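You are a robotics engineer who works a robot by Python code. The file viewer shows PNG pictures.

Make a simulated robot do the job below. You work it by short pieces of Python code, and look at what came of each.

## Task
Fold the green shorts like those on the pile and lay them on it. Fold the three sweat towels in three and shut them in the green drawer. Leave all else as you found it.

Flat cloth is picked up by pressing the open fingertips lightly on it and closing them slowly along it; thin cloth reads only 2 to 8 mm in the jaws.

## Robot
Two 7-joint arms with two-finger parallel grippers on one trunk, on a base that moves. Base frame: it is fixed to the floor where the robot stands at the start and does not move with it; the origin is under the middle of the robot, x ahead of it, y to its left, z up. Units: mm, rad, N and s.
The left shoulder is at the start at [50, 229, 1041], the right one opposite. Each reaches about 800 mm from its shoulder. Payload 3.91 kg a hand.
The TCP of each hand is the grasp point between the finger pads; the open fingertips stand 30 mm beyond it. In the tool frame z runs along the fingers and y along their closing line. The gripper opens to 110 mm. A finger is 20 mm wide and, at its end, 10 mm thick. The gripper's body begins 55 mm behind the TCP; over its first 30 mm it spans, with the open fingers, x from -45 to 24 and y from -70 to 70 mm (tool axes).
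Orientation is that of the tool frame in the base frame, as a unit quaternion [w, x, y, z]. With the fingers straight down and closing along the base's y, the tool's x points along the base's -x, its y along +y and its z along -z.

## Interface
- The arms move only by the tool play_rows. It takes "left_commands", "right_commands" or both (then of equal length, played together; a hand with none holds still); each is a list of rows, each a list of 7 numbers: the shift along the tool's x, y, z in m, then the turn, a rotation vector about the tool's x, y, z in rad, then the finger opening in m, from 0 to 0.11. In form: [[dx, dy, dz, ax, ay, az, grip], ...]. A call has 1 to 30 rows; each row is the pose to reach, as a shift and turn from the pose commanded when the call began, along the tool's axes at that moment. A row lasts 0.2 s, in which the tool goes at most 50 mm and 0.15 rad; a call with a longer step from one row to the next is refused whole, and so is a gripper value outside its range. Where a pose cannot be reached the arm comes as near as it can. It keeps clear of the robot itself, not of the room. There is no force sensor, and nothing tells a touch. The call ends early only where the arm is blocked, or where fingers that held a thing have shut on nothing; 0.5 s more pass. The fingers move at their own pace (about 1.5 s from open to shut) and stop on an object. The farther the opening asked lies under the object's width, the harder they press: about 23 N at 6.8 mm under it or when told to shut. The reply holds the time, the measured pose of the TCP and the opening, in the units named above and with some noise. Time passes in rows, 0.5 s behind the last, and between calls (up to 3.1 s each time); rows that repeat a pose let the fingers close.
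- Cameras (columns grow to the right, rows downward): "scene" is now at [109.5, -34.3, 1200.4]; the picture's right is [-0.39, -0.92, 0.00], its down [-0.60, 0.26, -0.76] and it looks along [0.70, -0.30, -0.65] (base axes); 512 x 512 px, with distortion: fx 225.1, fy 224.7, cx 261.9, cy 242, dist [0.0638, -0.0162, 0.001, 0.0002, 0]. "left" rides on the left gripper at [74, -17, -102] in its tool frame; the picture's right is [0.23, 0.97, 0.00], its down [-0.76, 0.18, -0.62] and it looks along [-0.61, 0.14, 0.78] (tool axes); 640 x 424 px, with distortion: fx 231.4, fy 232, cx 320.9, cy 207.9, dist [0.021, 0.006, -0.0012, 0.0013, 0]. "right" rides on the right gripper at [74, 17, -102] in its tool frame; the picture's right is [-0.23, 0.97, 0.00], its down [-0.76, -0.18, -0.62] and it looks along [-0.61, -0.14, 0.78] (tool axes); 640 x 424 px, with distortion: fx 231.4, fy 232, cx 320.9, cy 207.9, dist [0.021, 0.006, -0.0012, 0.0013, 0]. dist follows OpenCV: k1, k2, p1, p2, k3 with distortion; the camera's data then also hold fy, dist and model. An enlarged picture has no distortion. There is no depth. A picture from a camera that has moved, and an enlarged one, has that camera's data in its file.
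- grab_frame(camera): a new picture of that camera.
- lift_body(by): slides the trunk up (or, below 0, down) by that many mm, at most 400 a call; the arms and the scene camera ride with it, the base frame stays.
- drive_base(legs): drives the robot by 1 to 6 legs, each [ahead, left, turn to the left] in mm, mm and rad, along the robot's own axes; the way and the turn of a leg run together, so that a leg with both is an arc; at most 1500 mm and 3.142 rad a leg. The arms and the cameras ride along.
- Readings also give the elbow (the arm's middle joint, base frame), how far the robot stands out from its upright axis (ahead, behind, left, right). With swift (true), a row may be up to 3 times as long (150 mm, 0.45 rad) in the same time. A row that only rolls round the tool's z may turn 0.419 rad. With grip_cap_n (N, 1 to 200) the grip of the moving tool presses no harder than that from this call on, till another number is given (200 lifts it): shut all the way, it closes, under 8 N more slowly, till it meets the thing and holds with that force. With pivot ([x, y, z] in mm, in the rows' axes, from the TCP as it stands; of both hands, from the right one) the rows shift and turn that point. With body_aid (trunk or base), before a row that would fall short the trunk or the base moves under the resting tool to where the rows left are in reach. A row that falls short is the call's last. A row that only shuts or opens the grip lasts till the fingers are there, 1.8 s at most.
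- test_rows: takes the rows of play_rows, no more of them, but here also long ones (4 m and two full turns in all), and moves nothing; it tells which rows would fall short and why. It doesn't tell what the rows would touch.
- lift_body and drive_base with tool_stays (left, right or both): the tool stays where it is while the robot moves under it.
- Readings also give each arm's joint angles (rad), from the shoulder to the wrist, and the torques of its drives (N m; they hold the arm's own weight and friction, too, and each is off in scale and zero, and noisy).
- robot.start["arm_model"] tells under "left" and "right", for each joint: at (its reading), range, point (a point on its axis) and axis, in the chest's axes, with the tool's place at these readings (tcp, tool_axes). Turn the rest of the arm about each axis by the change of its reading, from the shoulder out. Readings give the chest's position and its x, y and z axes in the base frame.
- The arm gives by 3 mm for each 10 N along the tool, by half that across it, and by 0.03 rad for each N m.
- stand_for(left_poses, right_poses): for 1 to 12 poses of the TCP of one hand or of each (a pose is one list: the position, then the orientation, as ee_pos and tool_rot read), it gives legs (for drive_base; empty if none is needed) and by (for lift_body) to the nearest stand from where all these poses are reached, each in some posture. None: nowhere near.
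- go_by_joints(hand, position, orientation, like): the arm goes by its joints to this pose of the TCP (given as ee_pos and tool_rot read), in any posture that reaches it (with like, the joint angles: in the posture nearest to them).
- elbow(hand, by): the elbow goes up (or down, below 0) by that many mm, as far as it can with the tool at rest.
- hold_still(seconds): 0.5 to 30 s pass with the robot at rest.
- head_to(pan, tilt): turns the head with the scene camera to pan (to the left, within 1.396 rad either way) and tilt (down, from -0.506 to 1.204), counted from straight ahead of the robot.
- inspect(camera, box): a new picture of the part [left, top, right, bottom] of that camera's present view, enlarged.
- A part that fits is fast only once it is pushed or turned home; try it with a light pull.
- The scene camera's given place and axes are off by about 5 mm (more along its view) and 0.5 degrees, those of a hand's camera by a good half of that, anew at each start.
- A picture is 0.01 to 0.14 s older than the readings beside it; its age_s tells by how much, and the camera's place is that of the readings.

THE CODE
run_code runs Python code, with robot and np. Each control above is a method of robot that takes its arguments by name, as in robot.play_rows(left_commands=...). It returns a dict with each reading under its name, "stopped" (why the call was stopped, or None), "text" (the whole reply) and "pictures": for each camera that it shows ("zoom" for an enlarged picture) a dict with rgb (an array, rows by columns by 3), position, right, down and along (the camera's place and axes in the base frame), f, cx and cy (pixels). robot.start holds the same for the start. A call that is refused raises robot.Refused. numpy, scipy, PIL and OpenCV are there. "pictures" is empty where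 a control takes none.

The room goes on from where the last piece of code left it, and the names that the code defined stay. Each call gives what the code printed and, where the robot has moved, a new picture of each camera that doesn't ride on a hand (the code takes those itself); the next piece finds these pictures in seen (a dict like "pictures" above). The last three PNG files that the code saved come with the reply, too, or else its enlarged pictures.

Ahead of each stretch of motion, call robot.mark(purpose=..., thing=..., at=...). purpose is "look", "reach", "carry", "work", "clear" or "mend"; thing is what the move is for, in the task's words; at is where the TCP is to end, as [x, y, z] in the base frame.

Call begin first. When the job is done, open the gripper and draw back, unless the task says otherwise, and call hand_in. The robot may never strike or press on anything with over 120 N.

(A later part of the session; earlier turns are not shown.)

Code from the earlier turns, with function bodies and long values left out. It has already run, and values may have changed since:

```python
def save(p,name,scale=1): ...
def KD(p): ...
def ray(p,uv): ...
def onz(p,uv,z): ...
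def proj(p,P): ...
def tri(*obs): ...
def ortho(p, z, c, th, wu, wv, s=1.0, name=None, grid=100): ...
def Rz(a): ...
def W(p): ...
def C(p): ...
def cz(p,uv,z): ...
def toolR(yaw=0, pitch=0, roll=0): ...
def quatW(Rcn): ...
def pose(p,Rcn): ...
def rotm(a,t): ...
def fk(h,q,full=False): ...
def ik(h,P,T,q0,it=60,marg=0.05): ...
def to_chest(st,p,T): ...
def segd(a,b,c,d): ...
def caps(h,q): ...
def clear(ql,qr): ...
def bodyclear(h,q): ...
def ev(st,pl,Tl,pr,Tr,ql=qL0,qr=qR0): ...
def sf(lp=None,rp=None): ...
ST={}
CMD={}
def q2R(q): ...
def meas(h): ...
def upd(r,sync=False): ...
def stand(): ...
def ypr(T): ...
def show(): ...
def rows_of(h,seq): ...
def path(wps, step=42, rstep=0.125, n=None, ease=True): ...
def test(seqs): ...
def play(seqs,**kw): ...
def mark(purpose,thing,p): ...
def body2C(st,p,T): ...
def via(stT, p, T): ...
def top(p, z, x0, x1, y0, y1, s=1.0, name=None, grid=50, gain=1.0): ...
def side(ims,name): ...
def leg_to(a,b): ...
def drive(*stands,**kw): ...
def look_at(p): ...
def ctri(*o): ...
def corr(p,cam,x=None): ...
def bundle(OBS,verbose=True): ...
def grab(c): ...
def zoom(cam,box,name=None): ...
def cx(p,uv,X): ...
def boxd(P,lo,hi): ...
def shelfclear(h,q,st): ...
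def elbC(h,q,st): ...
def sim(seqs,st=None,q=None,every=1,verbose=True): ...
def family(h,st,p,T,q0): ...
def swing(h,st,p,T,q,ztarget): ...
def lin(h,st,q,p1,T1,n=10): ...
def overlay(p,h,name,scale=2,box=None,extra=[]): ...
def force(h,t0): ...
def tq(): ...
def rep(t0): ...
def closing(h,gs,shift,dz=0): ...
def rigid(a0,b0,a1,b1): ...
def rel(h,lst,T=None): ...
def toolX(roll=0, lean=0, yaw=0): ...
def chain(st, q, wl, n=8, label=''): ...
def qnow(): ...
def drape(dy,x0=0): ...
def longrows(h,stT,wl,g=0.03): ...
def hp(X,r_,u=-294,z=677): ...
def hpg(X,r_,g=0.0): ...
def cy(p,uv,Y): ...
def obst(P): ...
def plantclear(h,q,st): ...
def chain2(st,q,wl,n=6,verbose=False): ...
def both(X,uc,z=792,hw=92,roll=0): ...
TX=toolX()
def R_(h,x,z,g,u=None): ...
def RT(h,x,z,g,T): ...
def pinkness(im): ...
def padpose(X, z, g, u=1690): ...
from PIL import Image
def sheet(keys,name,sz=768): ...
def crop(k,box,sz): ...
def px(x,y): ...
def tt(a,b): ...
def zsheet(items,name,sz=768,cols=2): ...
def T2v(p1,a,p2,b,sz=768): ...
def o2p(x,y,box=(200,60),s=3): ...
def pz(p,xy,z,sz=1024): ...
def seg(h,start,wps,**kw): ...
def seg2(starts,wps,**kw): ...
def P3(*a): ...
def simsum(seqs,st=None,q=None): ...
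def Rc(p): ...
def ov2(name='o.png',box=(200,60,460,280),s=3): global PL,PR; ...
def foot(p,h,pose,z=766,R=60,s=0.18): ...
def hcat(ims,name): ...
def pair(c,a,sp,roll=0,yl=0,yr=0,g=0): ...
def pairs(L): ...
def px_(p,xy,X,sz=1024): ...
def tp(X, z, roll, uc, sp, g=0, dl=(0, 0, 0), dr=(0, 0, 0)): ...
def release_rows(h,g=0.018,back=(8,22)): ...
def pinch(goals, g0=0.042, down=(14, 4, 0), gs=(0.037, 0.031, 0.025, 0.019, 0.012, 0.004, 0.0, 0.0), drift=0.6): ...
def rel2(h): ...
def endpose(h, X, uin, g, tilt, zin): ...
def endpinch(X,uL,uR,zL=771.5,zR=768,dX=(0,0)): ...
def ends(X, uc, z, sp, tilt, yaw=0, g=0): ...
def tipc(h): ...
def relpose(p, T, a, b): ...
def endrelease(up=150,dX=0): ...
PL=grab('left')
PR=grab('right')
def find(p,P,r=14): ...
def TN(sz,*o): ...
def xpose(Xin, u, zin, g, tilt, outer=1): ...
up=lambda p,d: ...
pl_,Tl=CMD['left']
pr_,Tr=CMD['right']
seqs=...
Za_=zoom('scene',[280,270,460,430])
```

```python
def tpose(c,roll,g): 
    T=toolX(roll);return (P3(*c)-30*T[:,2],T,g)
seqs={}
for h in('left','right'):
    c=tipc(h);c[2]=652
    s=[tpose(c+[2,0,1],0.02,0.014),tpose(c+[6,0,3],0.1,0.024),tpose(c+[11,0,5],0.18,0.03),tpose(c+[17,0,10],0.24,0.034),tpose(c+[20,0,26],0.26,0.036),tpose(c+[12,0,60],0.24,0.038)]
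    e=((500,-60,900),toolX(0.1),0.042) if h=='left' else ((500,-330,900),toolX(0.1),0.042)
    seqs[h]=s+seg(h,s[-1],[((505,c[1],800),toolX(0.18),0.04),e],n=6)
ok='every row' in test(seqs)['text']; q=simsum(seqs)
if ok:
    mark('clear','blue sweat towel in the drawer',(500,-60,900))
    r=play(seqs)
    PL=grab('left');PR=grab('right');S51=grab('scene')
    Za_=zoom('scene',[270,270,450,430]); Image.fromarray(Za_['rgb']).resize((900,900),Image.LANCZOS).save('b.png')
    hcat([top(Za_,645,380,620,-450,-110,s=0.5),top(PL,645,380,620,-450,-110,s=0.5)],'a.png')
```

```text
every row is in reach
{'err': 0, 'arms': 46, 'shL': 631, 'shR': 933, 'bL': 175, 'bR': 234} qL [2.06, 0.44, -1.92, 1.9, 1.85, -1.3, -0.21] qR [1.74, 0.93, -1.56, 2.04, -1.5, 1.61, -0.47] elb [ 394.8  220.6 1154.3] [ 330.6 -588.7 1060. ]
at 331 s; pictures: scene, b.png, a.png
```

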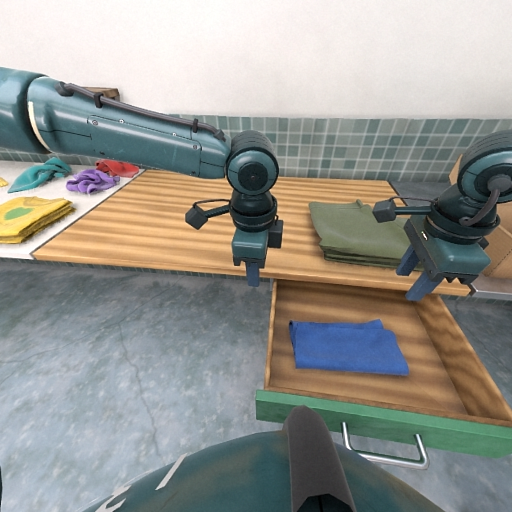

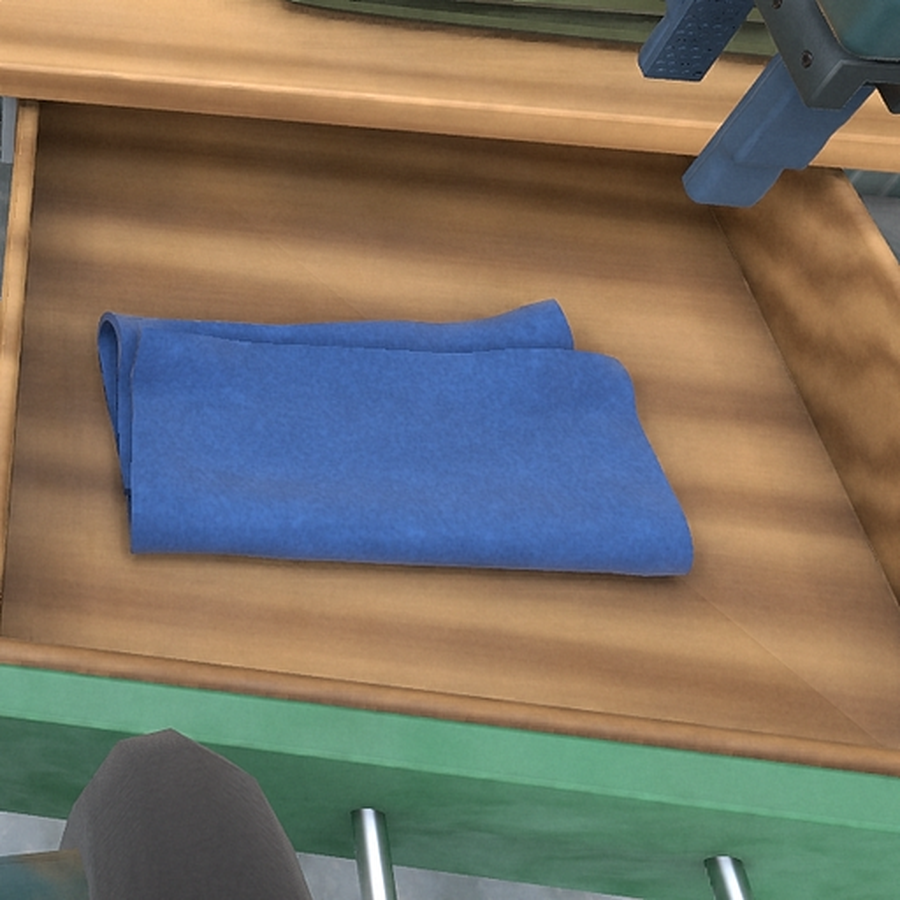

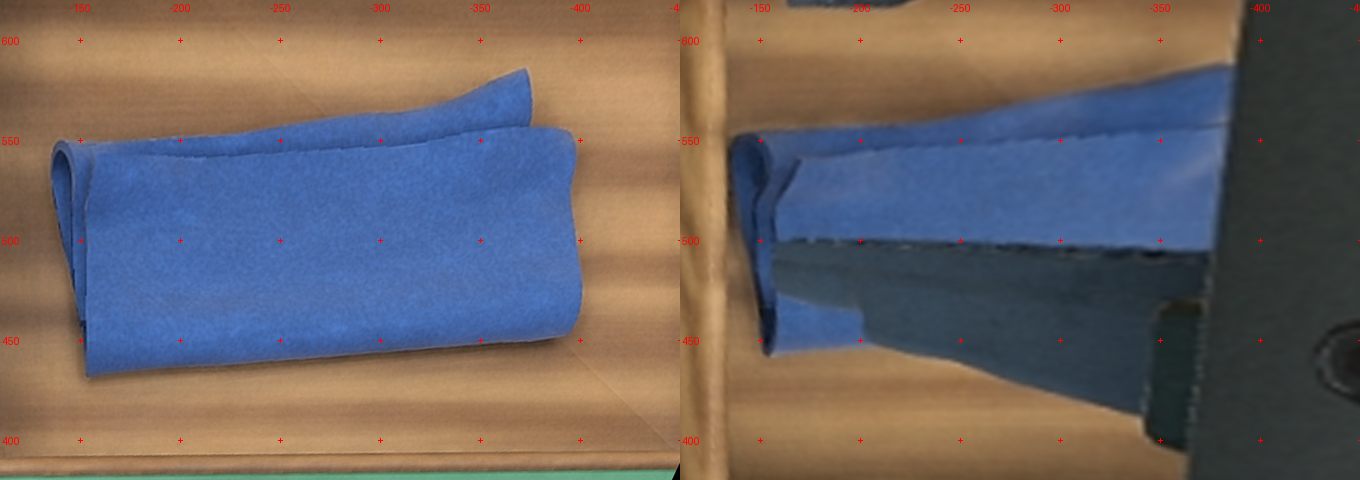

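```python
gl=xpose(511,-172,646,0.036,-0.14);gr=xpose(525,-382,642.5,0.036,-0.14)
wp={'left':[((505,-150,800),toolX(0.14),0.036),up(gl,30)],'right':[((515,-375,800),toolX(0.14),0.036),up(gr,30)]}
seqs=path(wp);print(len(seqs['left']),gl[0],gr[0])
ok='every row' in test(seqs)['text']; q=simsum(seqs)
if ok:
    mark('mend','blue sweat towel, take it up by the top flap corners to refold',gl[0])
    r=play(seqs);ov2()
    hcat([foot(PL,'left',gl,650),foot(PR,'right',gr,647)],'a.png')
```

```text
8 [ 524.6 -172.   678.2] [ 538.6 -382.   674.7]
every row is in reach
{'err': 0, 'arms': 52, 'shL': 633, 'shR': 942, 'bL': 176, 'bR': 240} qL [1.67, -0.02, -2.12, 1.49, 1.57, -1.02, -0.04] qR [1.38, 0.96, -1.76, 1.83, -1.89, 1.18, -0.62] elb [ 445.2   82.9 1046.8] [ 321.5 -595.   986. ]
at 334 s; pictures: scene, o.png, a.png
```

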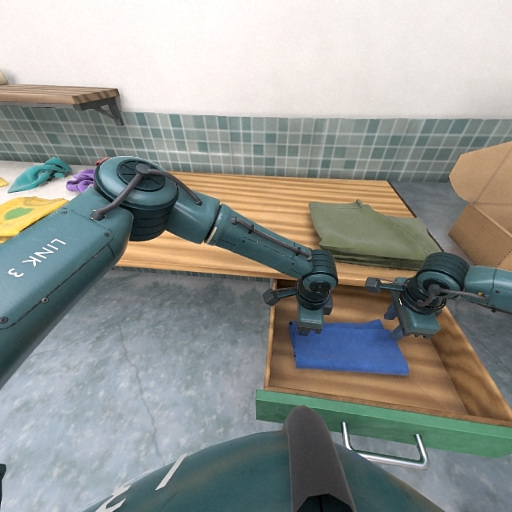

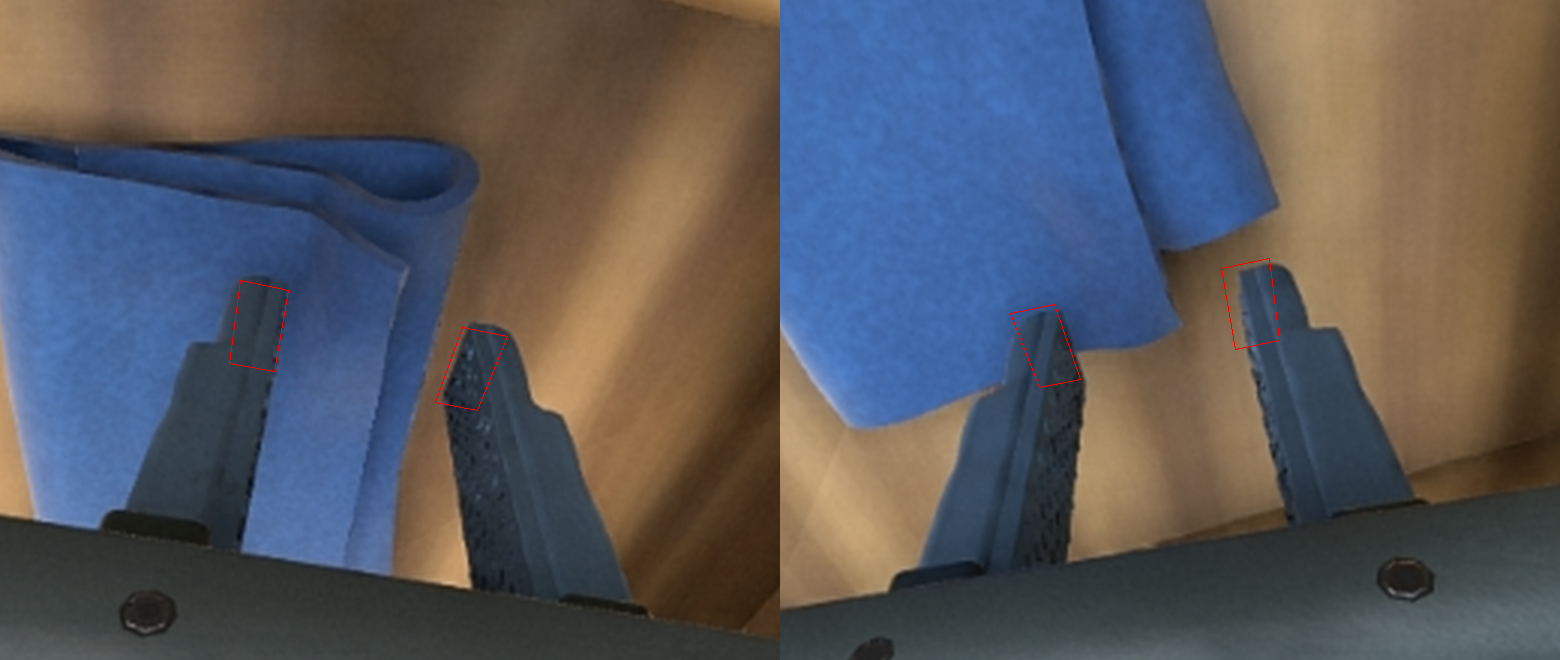

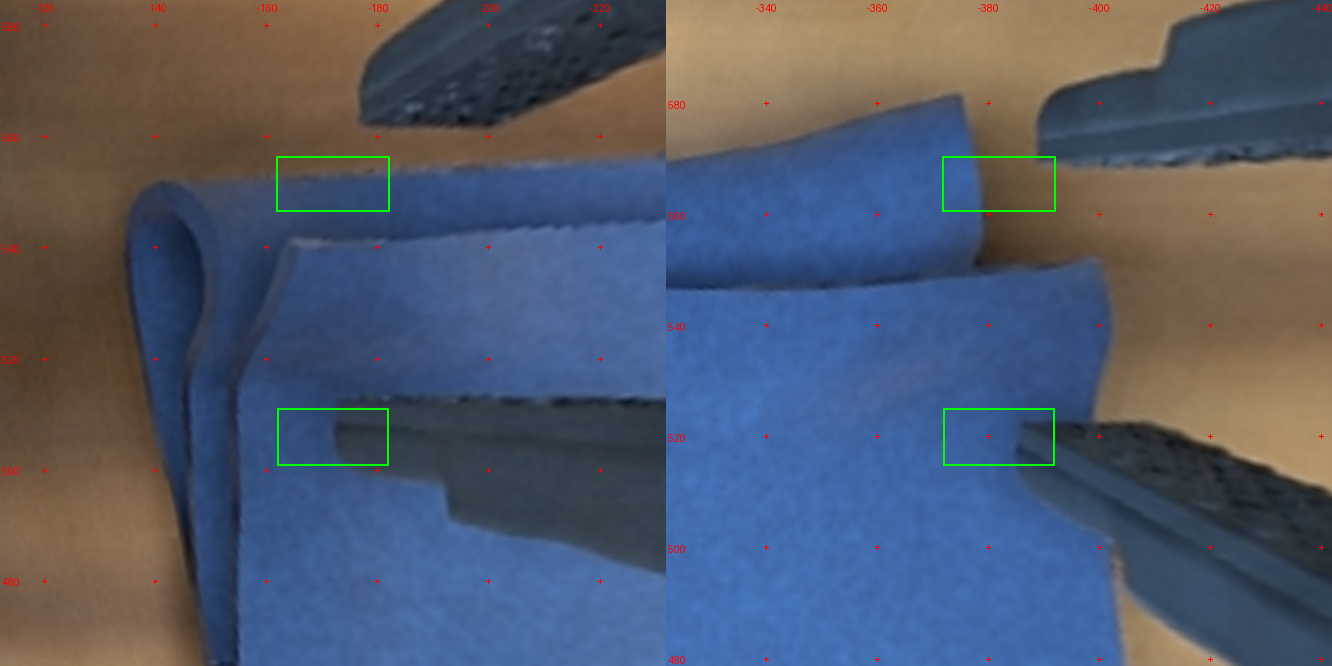

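```python
t0=tq()
gs=[0.03,0.024,0.018,0.012,0.006]
def xpinch(Xin,u,zin,tilt,outer=1,g0=0.036,down=(15,4,0),gs=gs):
    s=[xpose(Xin,u,zin+d,g0,tilt,outer) for d in down]+[xpose(Xin,u,zin,g,tilt,outer) for g in gs]
    s.append((s[-1][0]+[-outer*2,0,0],s[-1][1],0.0)); s.append(s[-1]); return s
seqs={'left':xpinch(511,-170,650.5,-0.14),'right':xpinch(520,-387,642,-0.1)}
r=play(seqs);rep(t0);ov2(box=(220,70,440,250),s=4)
```

```text
left cmd [ 507.8 -170.   680.6] err [ 0.   0.1 -0.1] ypr [-1.574, 0.0, 0.139] F [0.1 2.6 4. ] open 7.0 [12.5, -0.3, 4.98, -0.97, -0.06, -0.09, -0.05]
right cmd [ 518.  -387.   672.1] err [ 0.  -0.4  0.3] ypr [-1.568, -0.002, 0.102] F [3.4 1.3 3. ] open 4.5 [12.72, 1.58, 7.23, 0.98, 0.07, 0.01, 0.04]
at 336 s; pictures: scene, o.png
```

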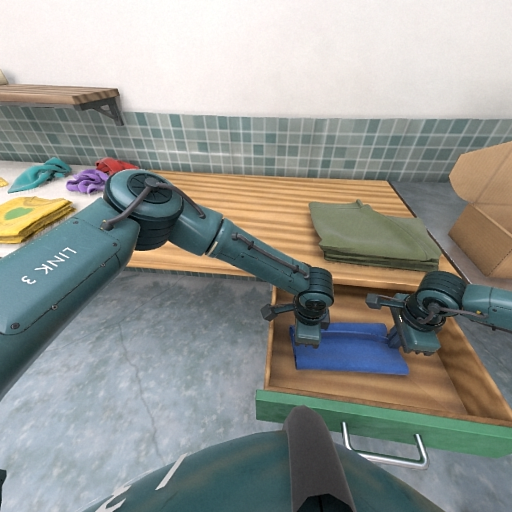

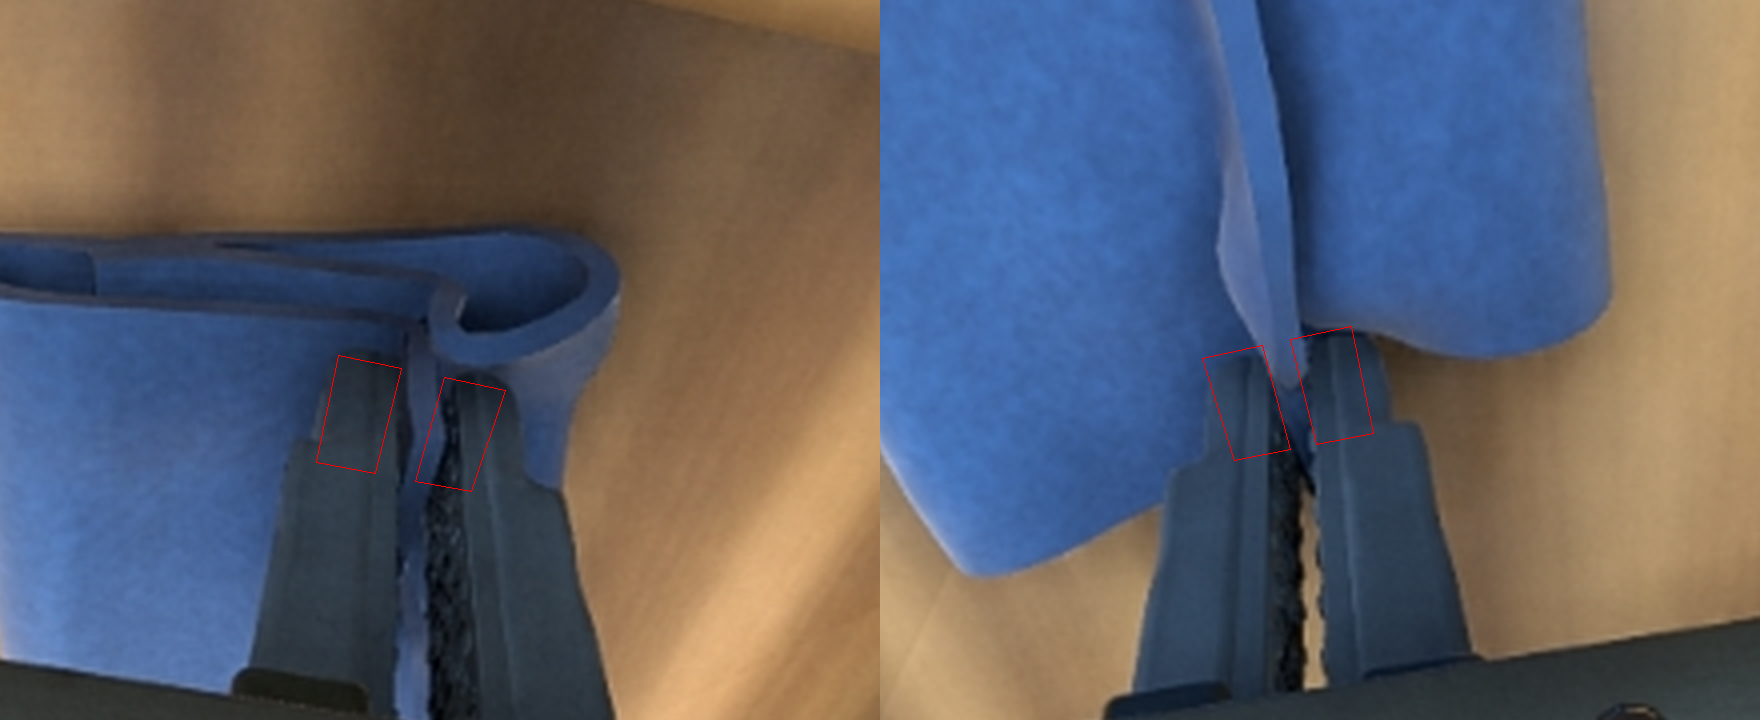

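```python
r=play({h:[(CMD[h][0]+[-d*0.3,0,d],CMD[h][1],0.0) for d in(7,17,25)] for h in('left','right')}); print(ST['left_opening'],ST['right_opening'])
ov2(box=(220,70,440,250),s=4)
```

```text
7.0 4.5
at 337 s; pictures: scene, o.png
```

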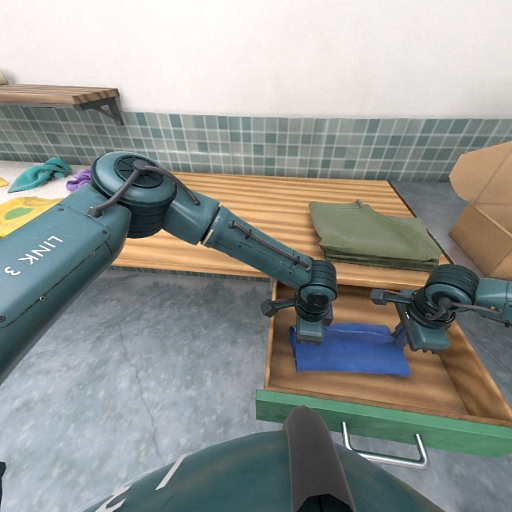

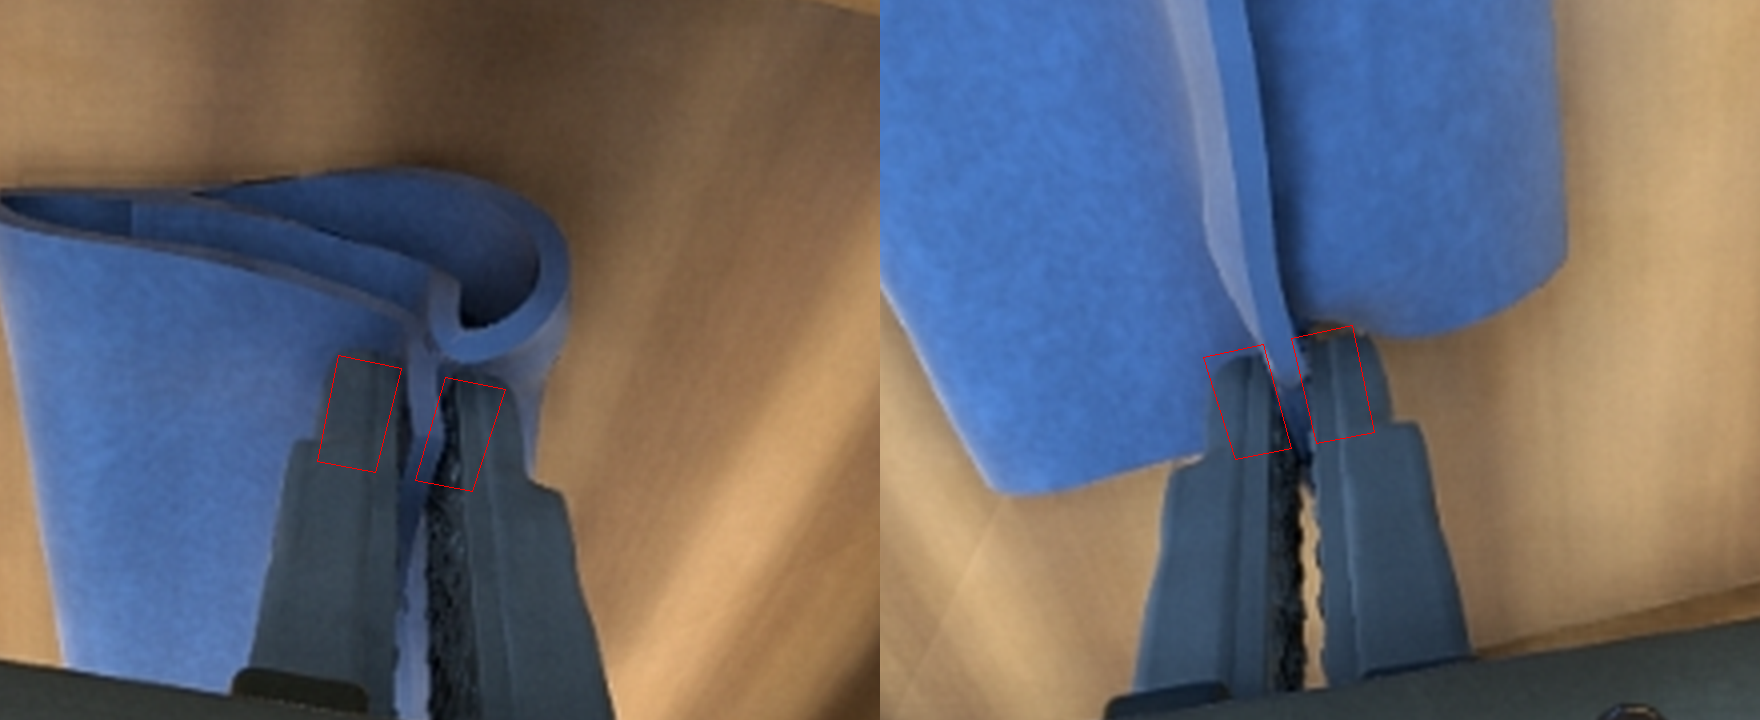

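```python
p,T=CMD['left']
r=play({'left':[(p+[-3,0,-8],T,0.0),(p+[-6,0,-14],T,0.0),(p+[-8,0,-15],T,0.017),(p+[-12,0,-15],T,0.017)]}); print(ST['left_opening'],tipc('left'))
ov2(box=(220,70,440,250),s=4)
```

```text
17.1 [ 492.5 -170.   660.9]
at 338 s; pictures: scene, o.png
```

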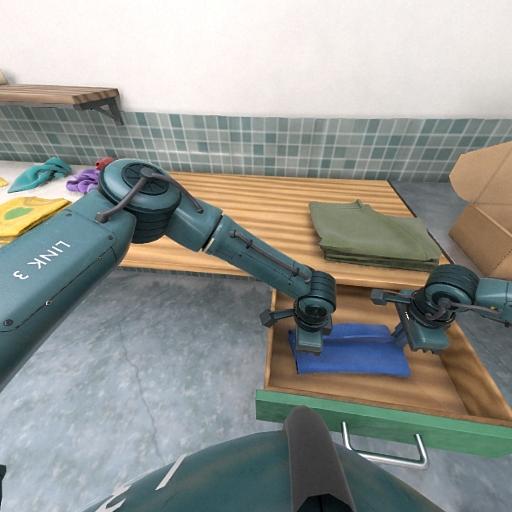

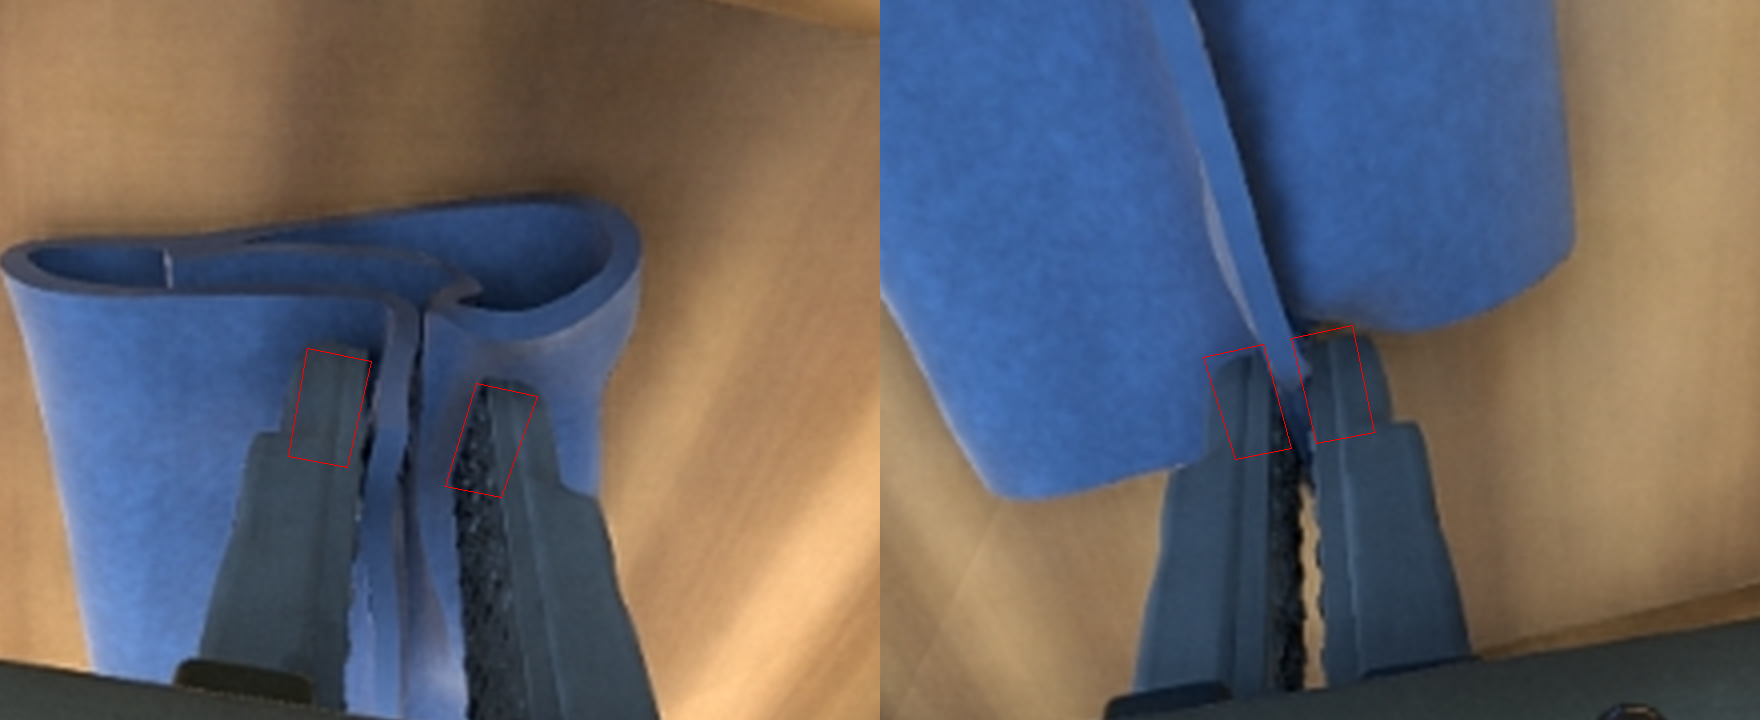

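```python
p,T=CMD['left']
r=play({'left':[(p+[0,0,5],T,0.017),(p+[-1,0,8.5],T,0.017),(p+[-3,0,8.5],T,0.008),(p+[-3,0,8.5],T,0.0)]}); print(ST['left_opening'],tipc('left'))
if ST['left_opening']>2:
    r=play({'left':[(CMD['left'][0]+[0,0,d],T,0) for d in(8,22,34,40)],'right':[(CMD['right'][0]+[-d*0.5,0,d],CMD['right'][1],0) for d in(8,22,34,40)]})
print(ST['left_opening'],ST['right_opening'],tipc('left'),tipc('right'))
ov2(box=(200,40,460,260),s=3)
```

```text
7.4 [ 489.5 -170.   669.4]
7.4 4.5 [ 489.5 -170.   709.4] [ 493.5 -387.   707.3]
at 345 s; pictures: scene, o.png
```

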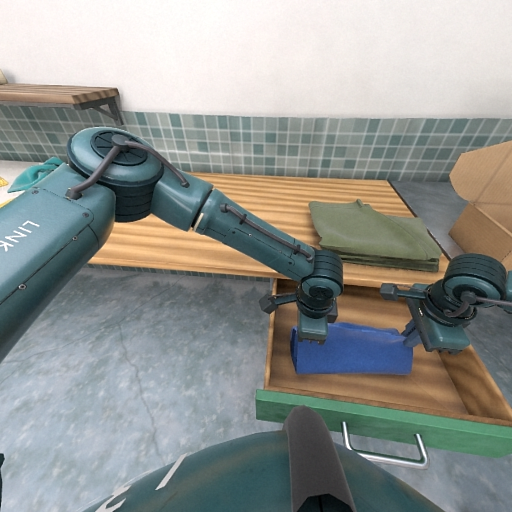

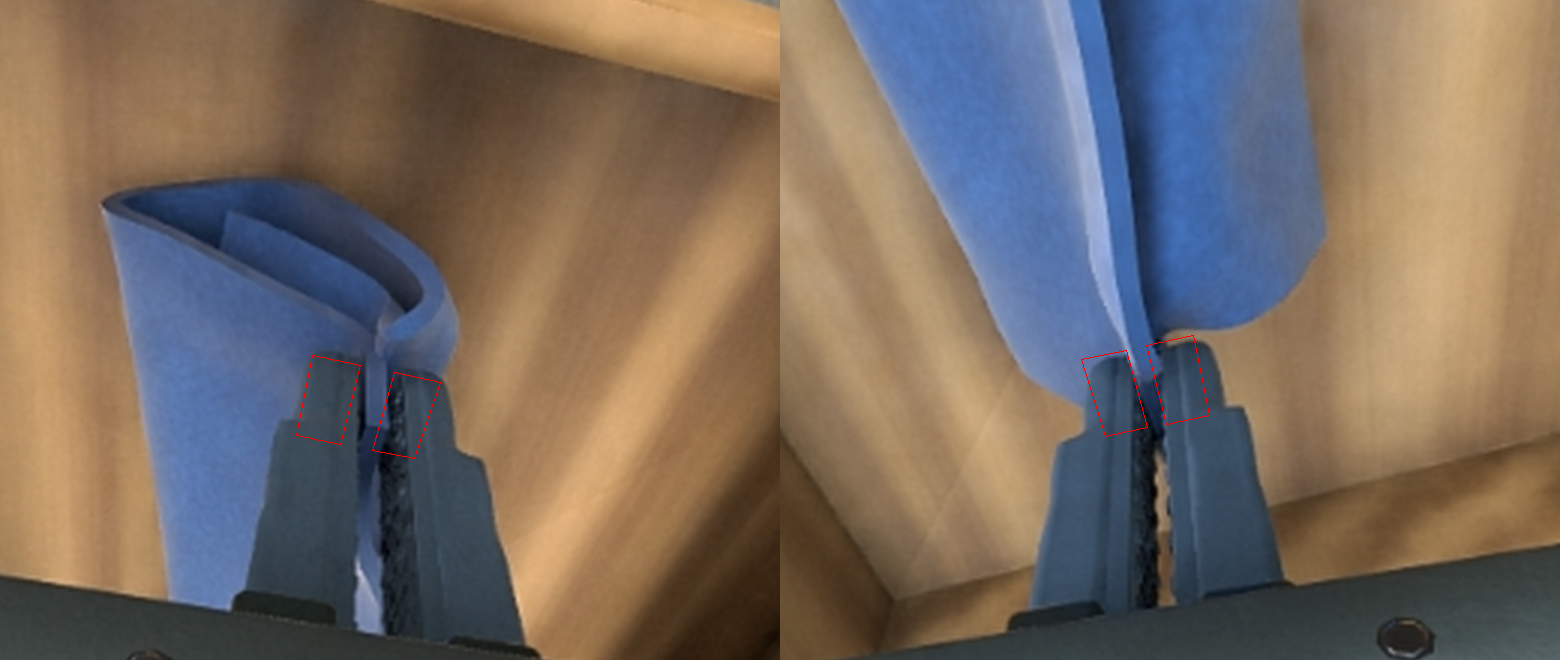

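```python
pl_,Tl=CMD['left'];pr_,Tr=CMD['right']
dl=P3(-20,0,-19);dr=P3(-20,0,-17)
seqs={'left':[(pl_+dl*f,Tl,g) for f,g in[(0.4,0),(0.8,0),(1,0),(1,0.015)]],'right':[(pr_+dr*f,Tr,0) for f in(0.4,0.8,1,1)]}
r=play(seqs); print(ST['left_opening'],ST['right_opening'],tipc('left'),tipc('right'))
ov2(box=(200,40,460,260),s=3)
```

```text
15.4 4.5 [ 469.5 -170.   690.4] [ 473.5 -387.   690.3]
at 346 s; pictures: scene, o.png
```

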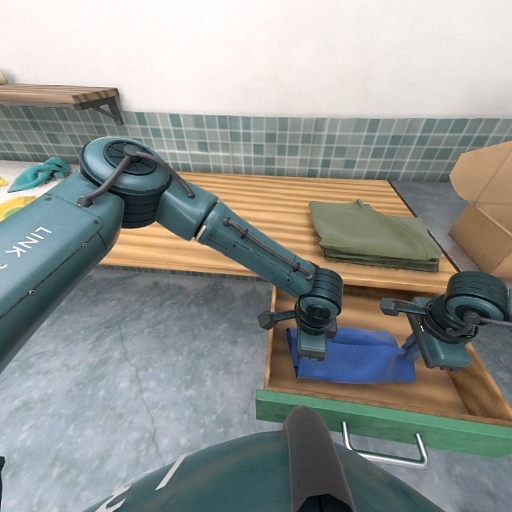

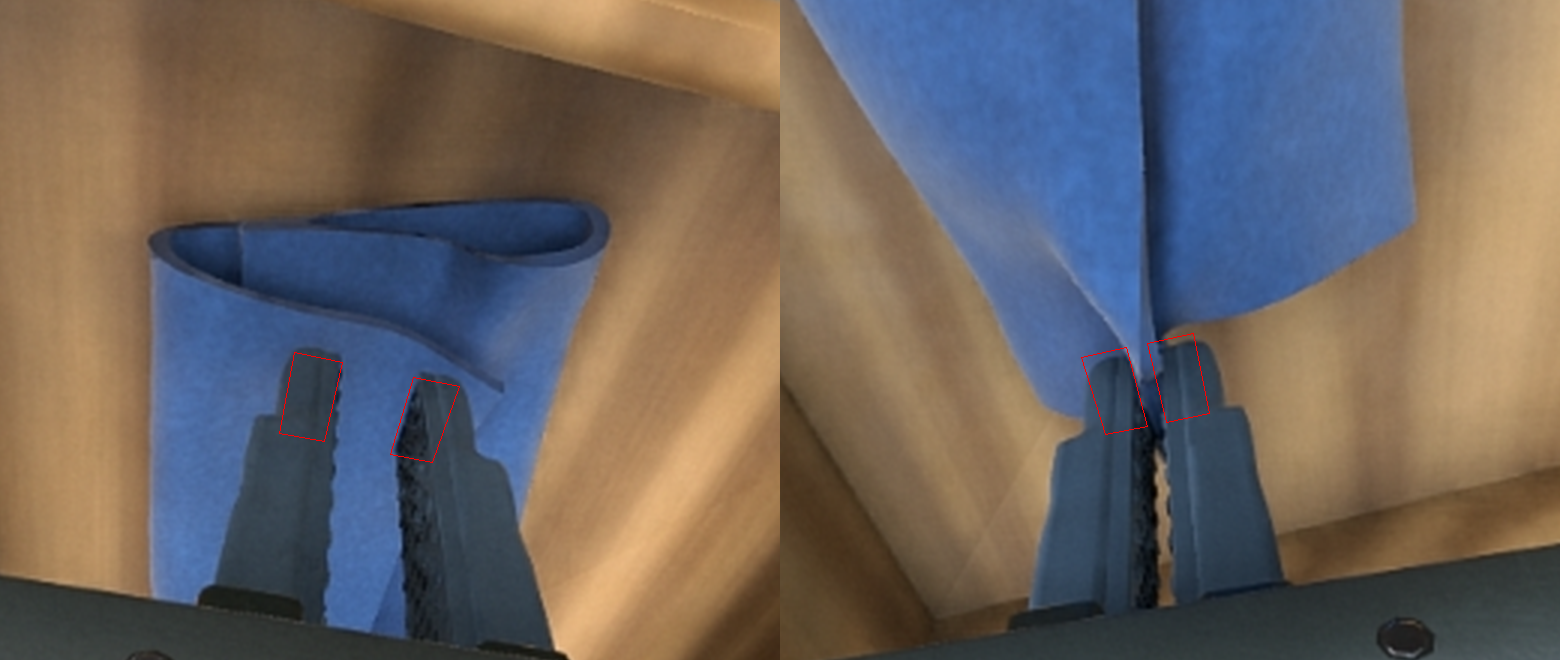

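```python
wp={'left':[((472,-160,790),toolX(0.1,-0.1),0.03),((472,-90,850),toolX(0.05,-0.5),0.04),((472,-60,870),toolX(0,-0.9),0.045)],
    'right':[((472,-380,810),toolX(0.08),0),((472,-330,950),toolX(0.03),0),((472,-290,1075),TX,0)]}
seqs=path(wp,step=38);print(len(seqs['left']))
ok='every row' in test(seqs)['text']; q=simsum(seqs)
if ok:
    mark('mend','blue sweat towel, lift it by one corner',(472,-290,1075))
    r=play(seqs);print(ST['right_opening'])
    PL=grab('left');PR=grab('right');S52=grab('scene')
    hcat([Image.fromarray(PL['rgb']).resize((960,636)),Image.fromarray(PR['rgb']).resize((960,636))],'o.png')
    Image.fromarray(S52['rgb']).resize((1024,1024),Image.LANCZOS).save('s.png')
```

```text
12
every row is in reach
{'err': 0, 'arms': 61, 'shL': 605, 'shR': 912, 'bL': 149, 'bR': 191} qL [1.6, 0.97, -1.73, 2.1, 2.07, -0.67, -0.74] qR [2.05, 0.7, -1.39, 1.76, -1.09, 1.96, -0.39] elb [ 328.7  350.3 1027.4] [ 352.  -537.4 1143.2]
4.5
at 350 s; pictures: scene, o.png, s.png
```

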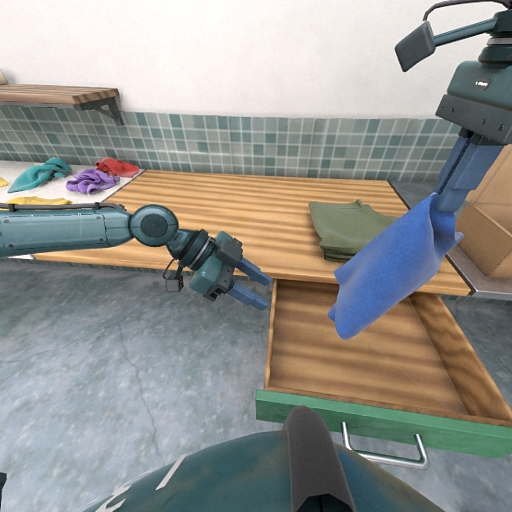

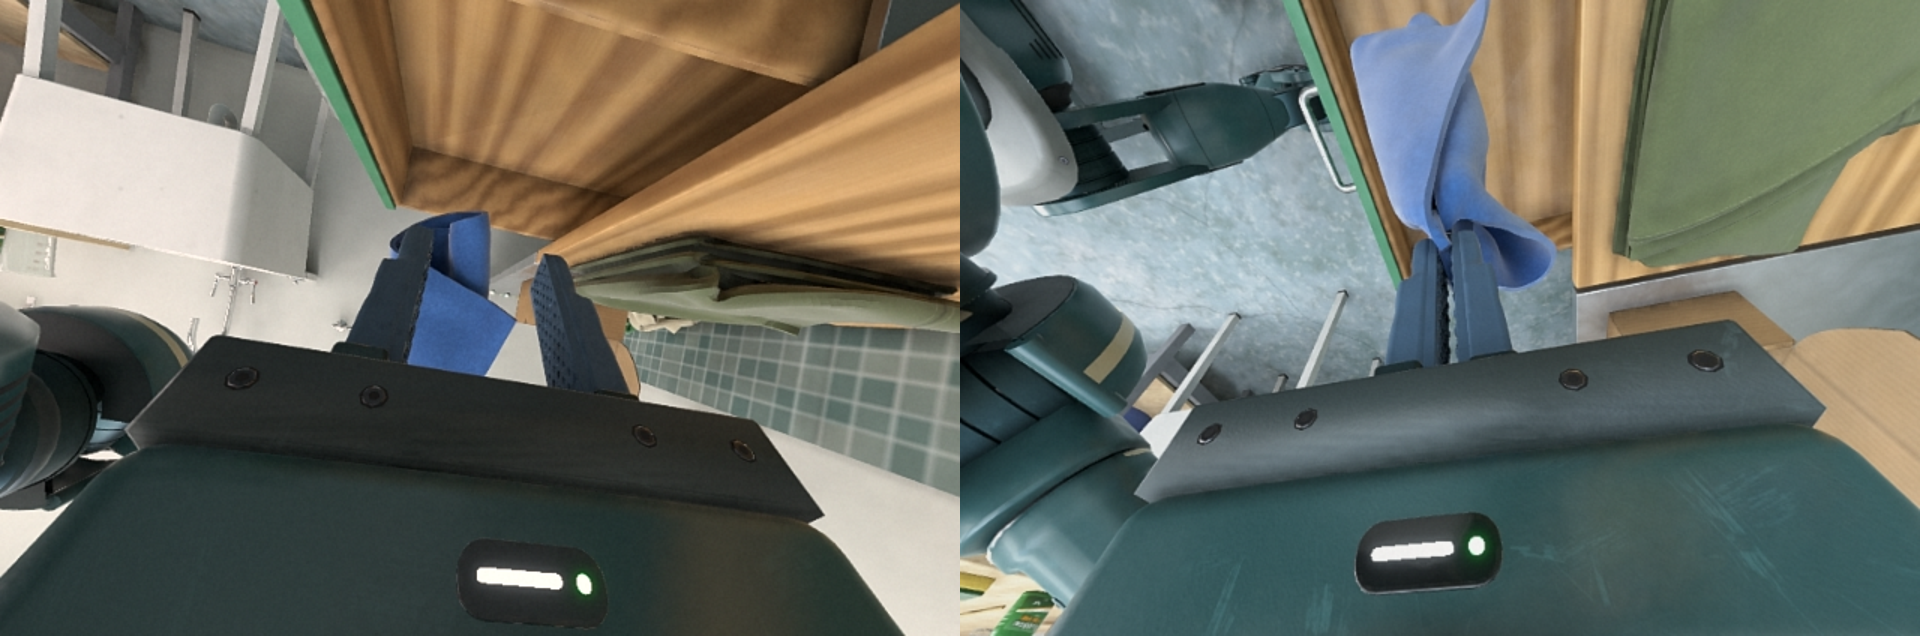

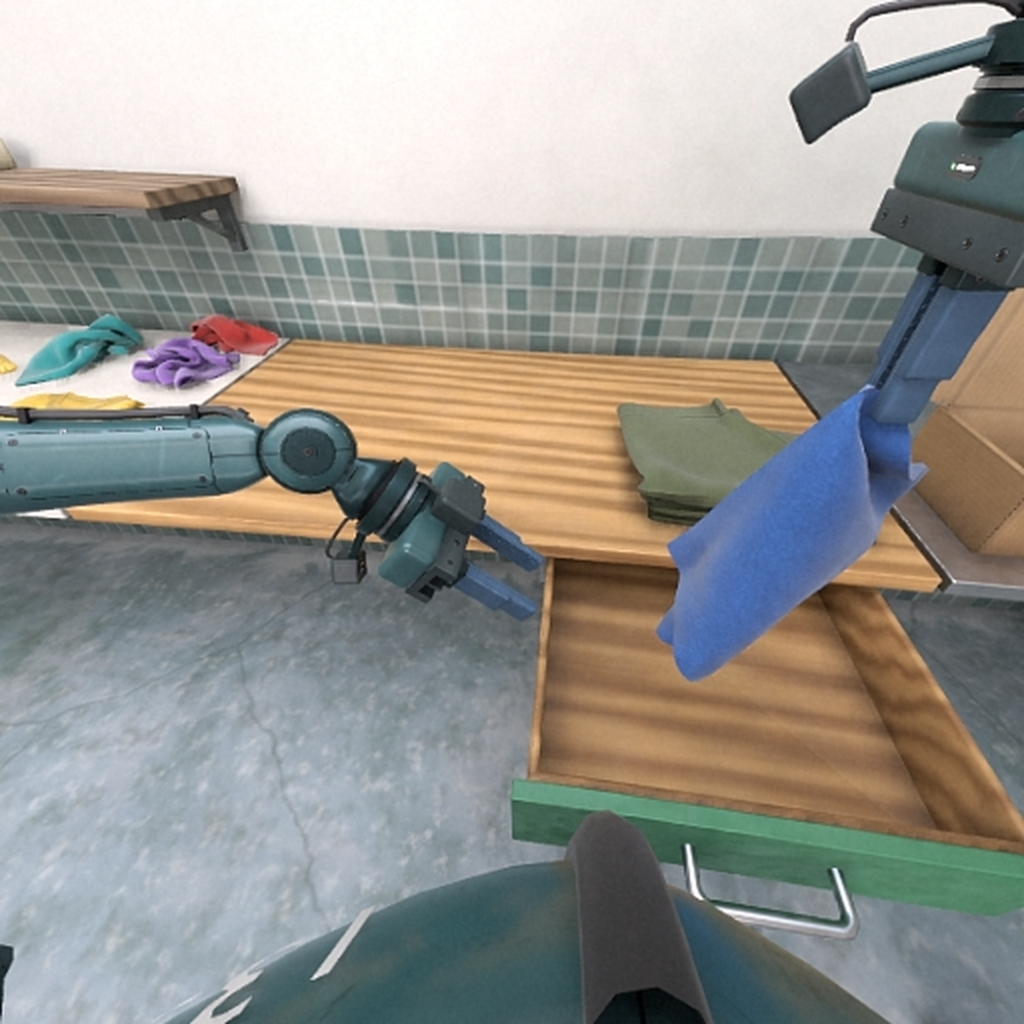

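```python
ZK=zsheet([('scene',[305,180,455,345]),('left',[240,120,380,260]),('right',[230,0,420,200])],'a.png',sz=640,cols=3)
print(ctri((S52,(334,273)),(PL,(344.5,213))))
```

```text
(array([ 519.6, -205.8,  869.9]), [2.6, 2.6])
at 352 s; pictures: a.png
```

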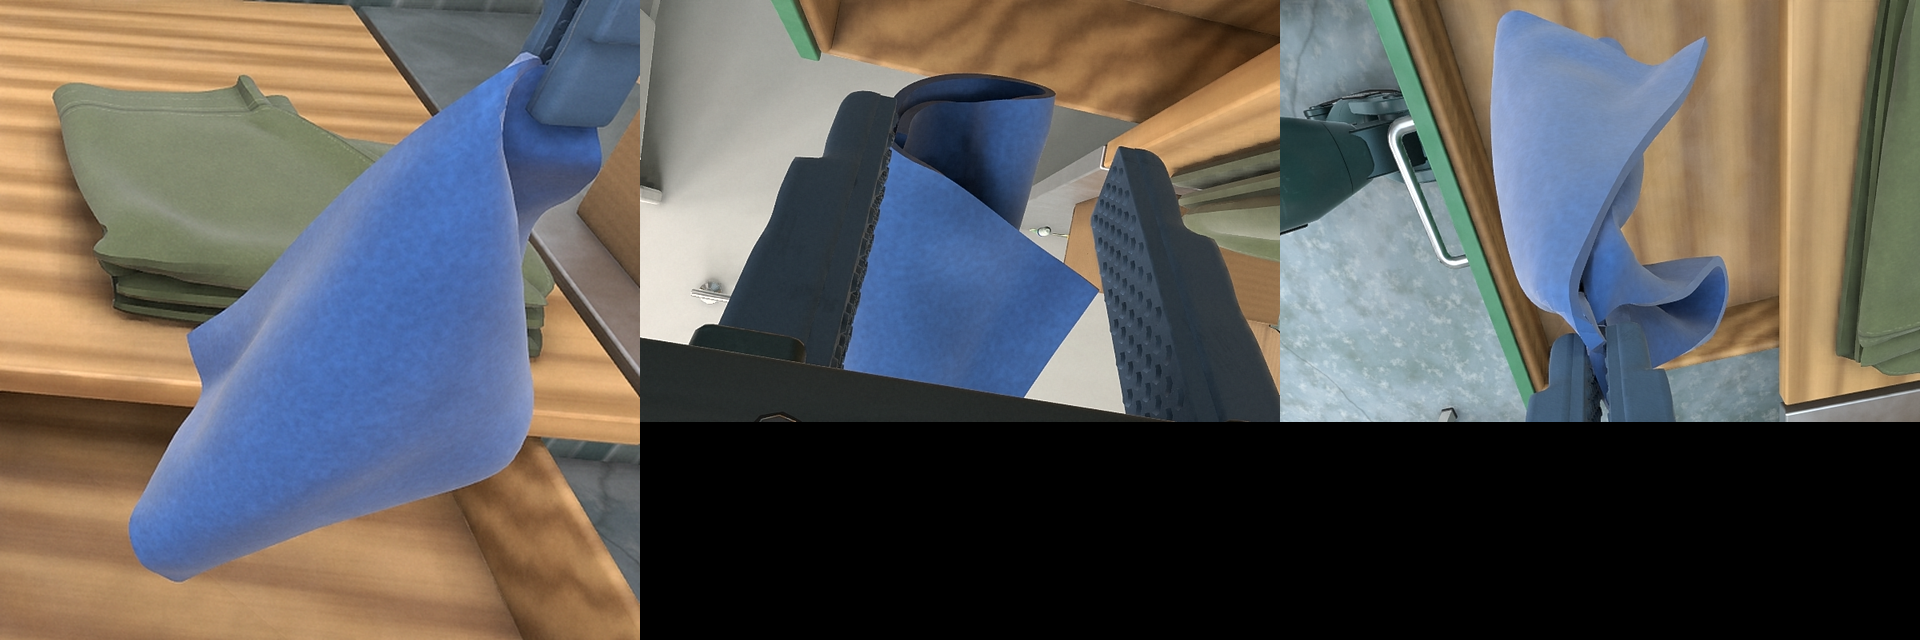

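```python
cB,e=TN(640,(ZK[0],(188,336)),(ZK[1],(459,290)),(ZK[2],(425,37)));print(cB,e)
def kk(p,a,sz): k=p['rgb'].shape[1]/sz;return ((a[0]+.5)*k-.5,(a[1]+.5)*k-.5)
def plane_n(p,a,b,sz):
    o,d1=ray(p,kk(p,a,sz));o,d2=ray(p,kk(p,b,sz));n=np.cross(d1,d2);return C(n/np.linalg.norm(n))
def edge_dir(obs,sz):
    N=np.array([plane_n(p,a,b,sz) for p,a,b in obs]);u,s,v=np.linalg.svd(N);return v[-1],s
e1,s1=edge_dir([(ZK[0],(188,336),(250,293)),(ZK[1],(459,290),(385,397)),(ZK[2],(425,37),(405,92))],640)
e2,s2=edge_dir([(ZK[0],(188,336),(202,385)),(ZK[1],(459,290),(380,228)),(ZK[2],(425,37),(385,60))],640)
if e1[2]<0:e1=-e1
if e2[2]>0:e2=-e2
print(np.round(e1,2).tolist(),s1,np.round(e2,2).tolist(),s2,e1@e2); n=np.cross(e1,e2);print(np.round(n/np.linalg.norm(n),2).tolist())
print(np.linalg.norm(cB-tipc('right')))
S53=grab('scene');Image.fromarray(S53['rgb']).resize((1024,1024),Image.LANCZOS).crop((400,300,1024,900)).save('s.png')
```

```text
[ 541.  -227.3  870.5] [3.2, 2.8, 1.2]
[-0.34, -0.28, 0.9] [1.5 0.8 0. ] [-0.85, -0.23, -0.47] [1.4 1.  0. ] -0.06903193138979415
[0.34, -0.93, -0.16]
197.8603682106596
at 352 s; pictures: s.png
```

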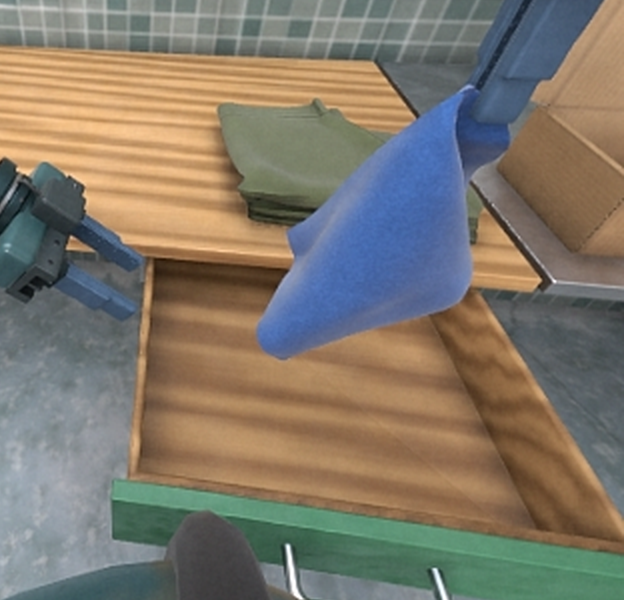

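```python
wp={'right':[((500,-280,1075),toolX(0,0,1.22),0)],'left':[((462,-80,905),toolX(0,-1.05),0.05)]}
seqs=path(wp);print(len(seqs['left']))
ok='every row' in test(seqs)['text']; q=simsum(seqs)
if ok:
    mark('mend','blue sweat towel, turn its free corner to the left hand',(500,-280,1075))
    r=play(seqs);print(ST['right_opening'])
```

```text
12
every row is in reach
{'err': 0, 'arms': 208, 'shL': 629, 'shR': 901, 'bL': 161, 'bR': 190} qL [1.55, 0.98, -1.64, 2.14, 2.17, -0.59, -0.78] qR [2.07, 0.64, -1.46, 1.65, -1.12, 1.93, -1.68] elb [ 326.2  352.2 1021. ] [ 360.5 -521.4 1152.6]
4.2
at 355 s; pictures: scene
```

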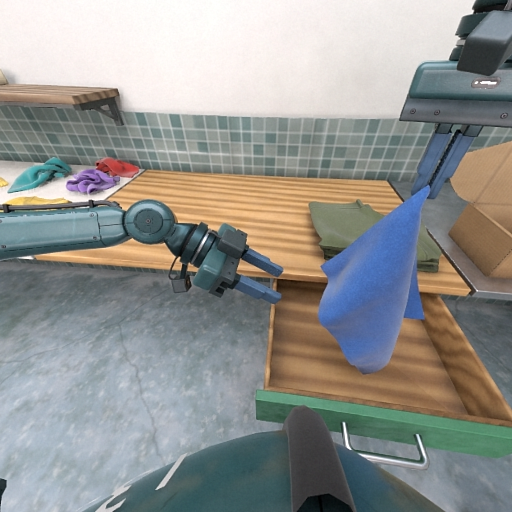

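```python
ZK=zsheet([('scene',[275,170,455,350]),('left',[220,100,420,270]),('right',[200,0,440,200])],'a.png',sz=640,cols=3)
```

```text
at 356 s; pictures: a.png
```

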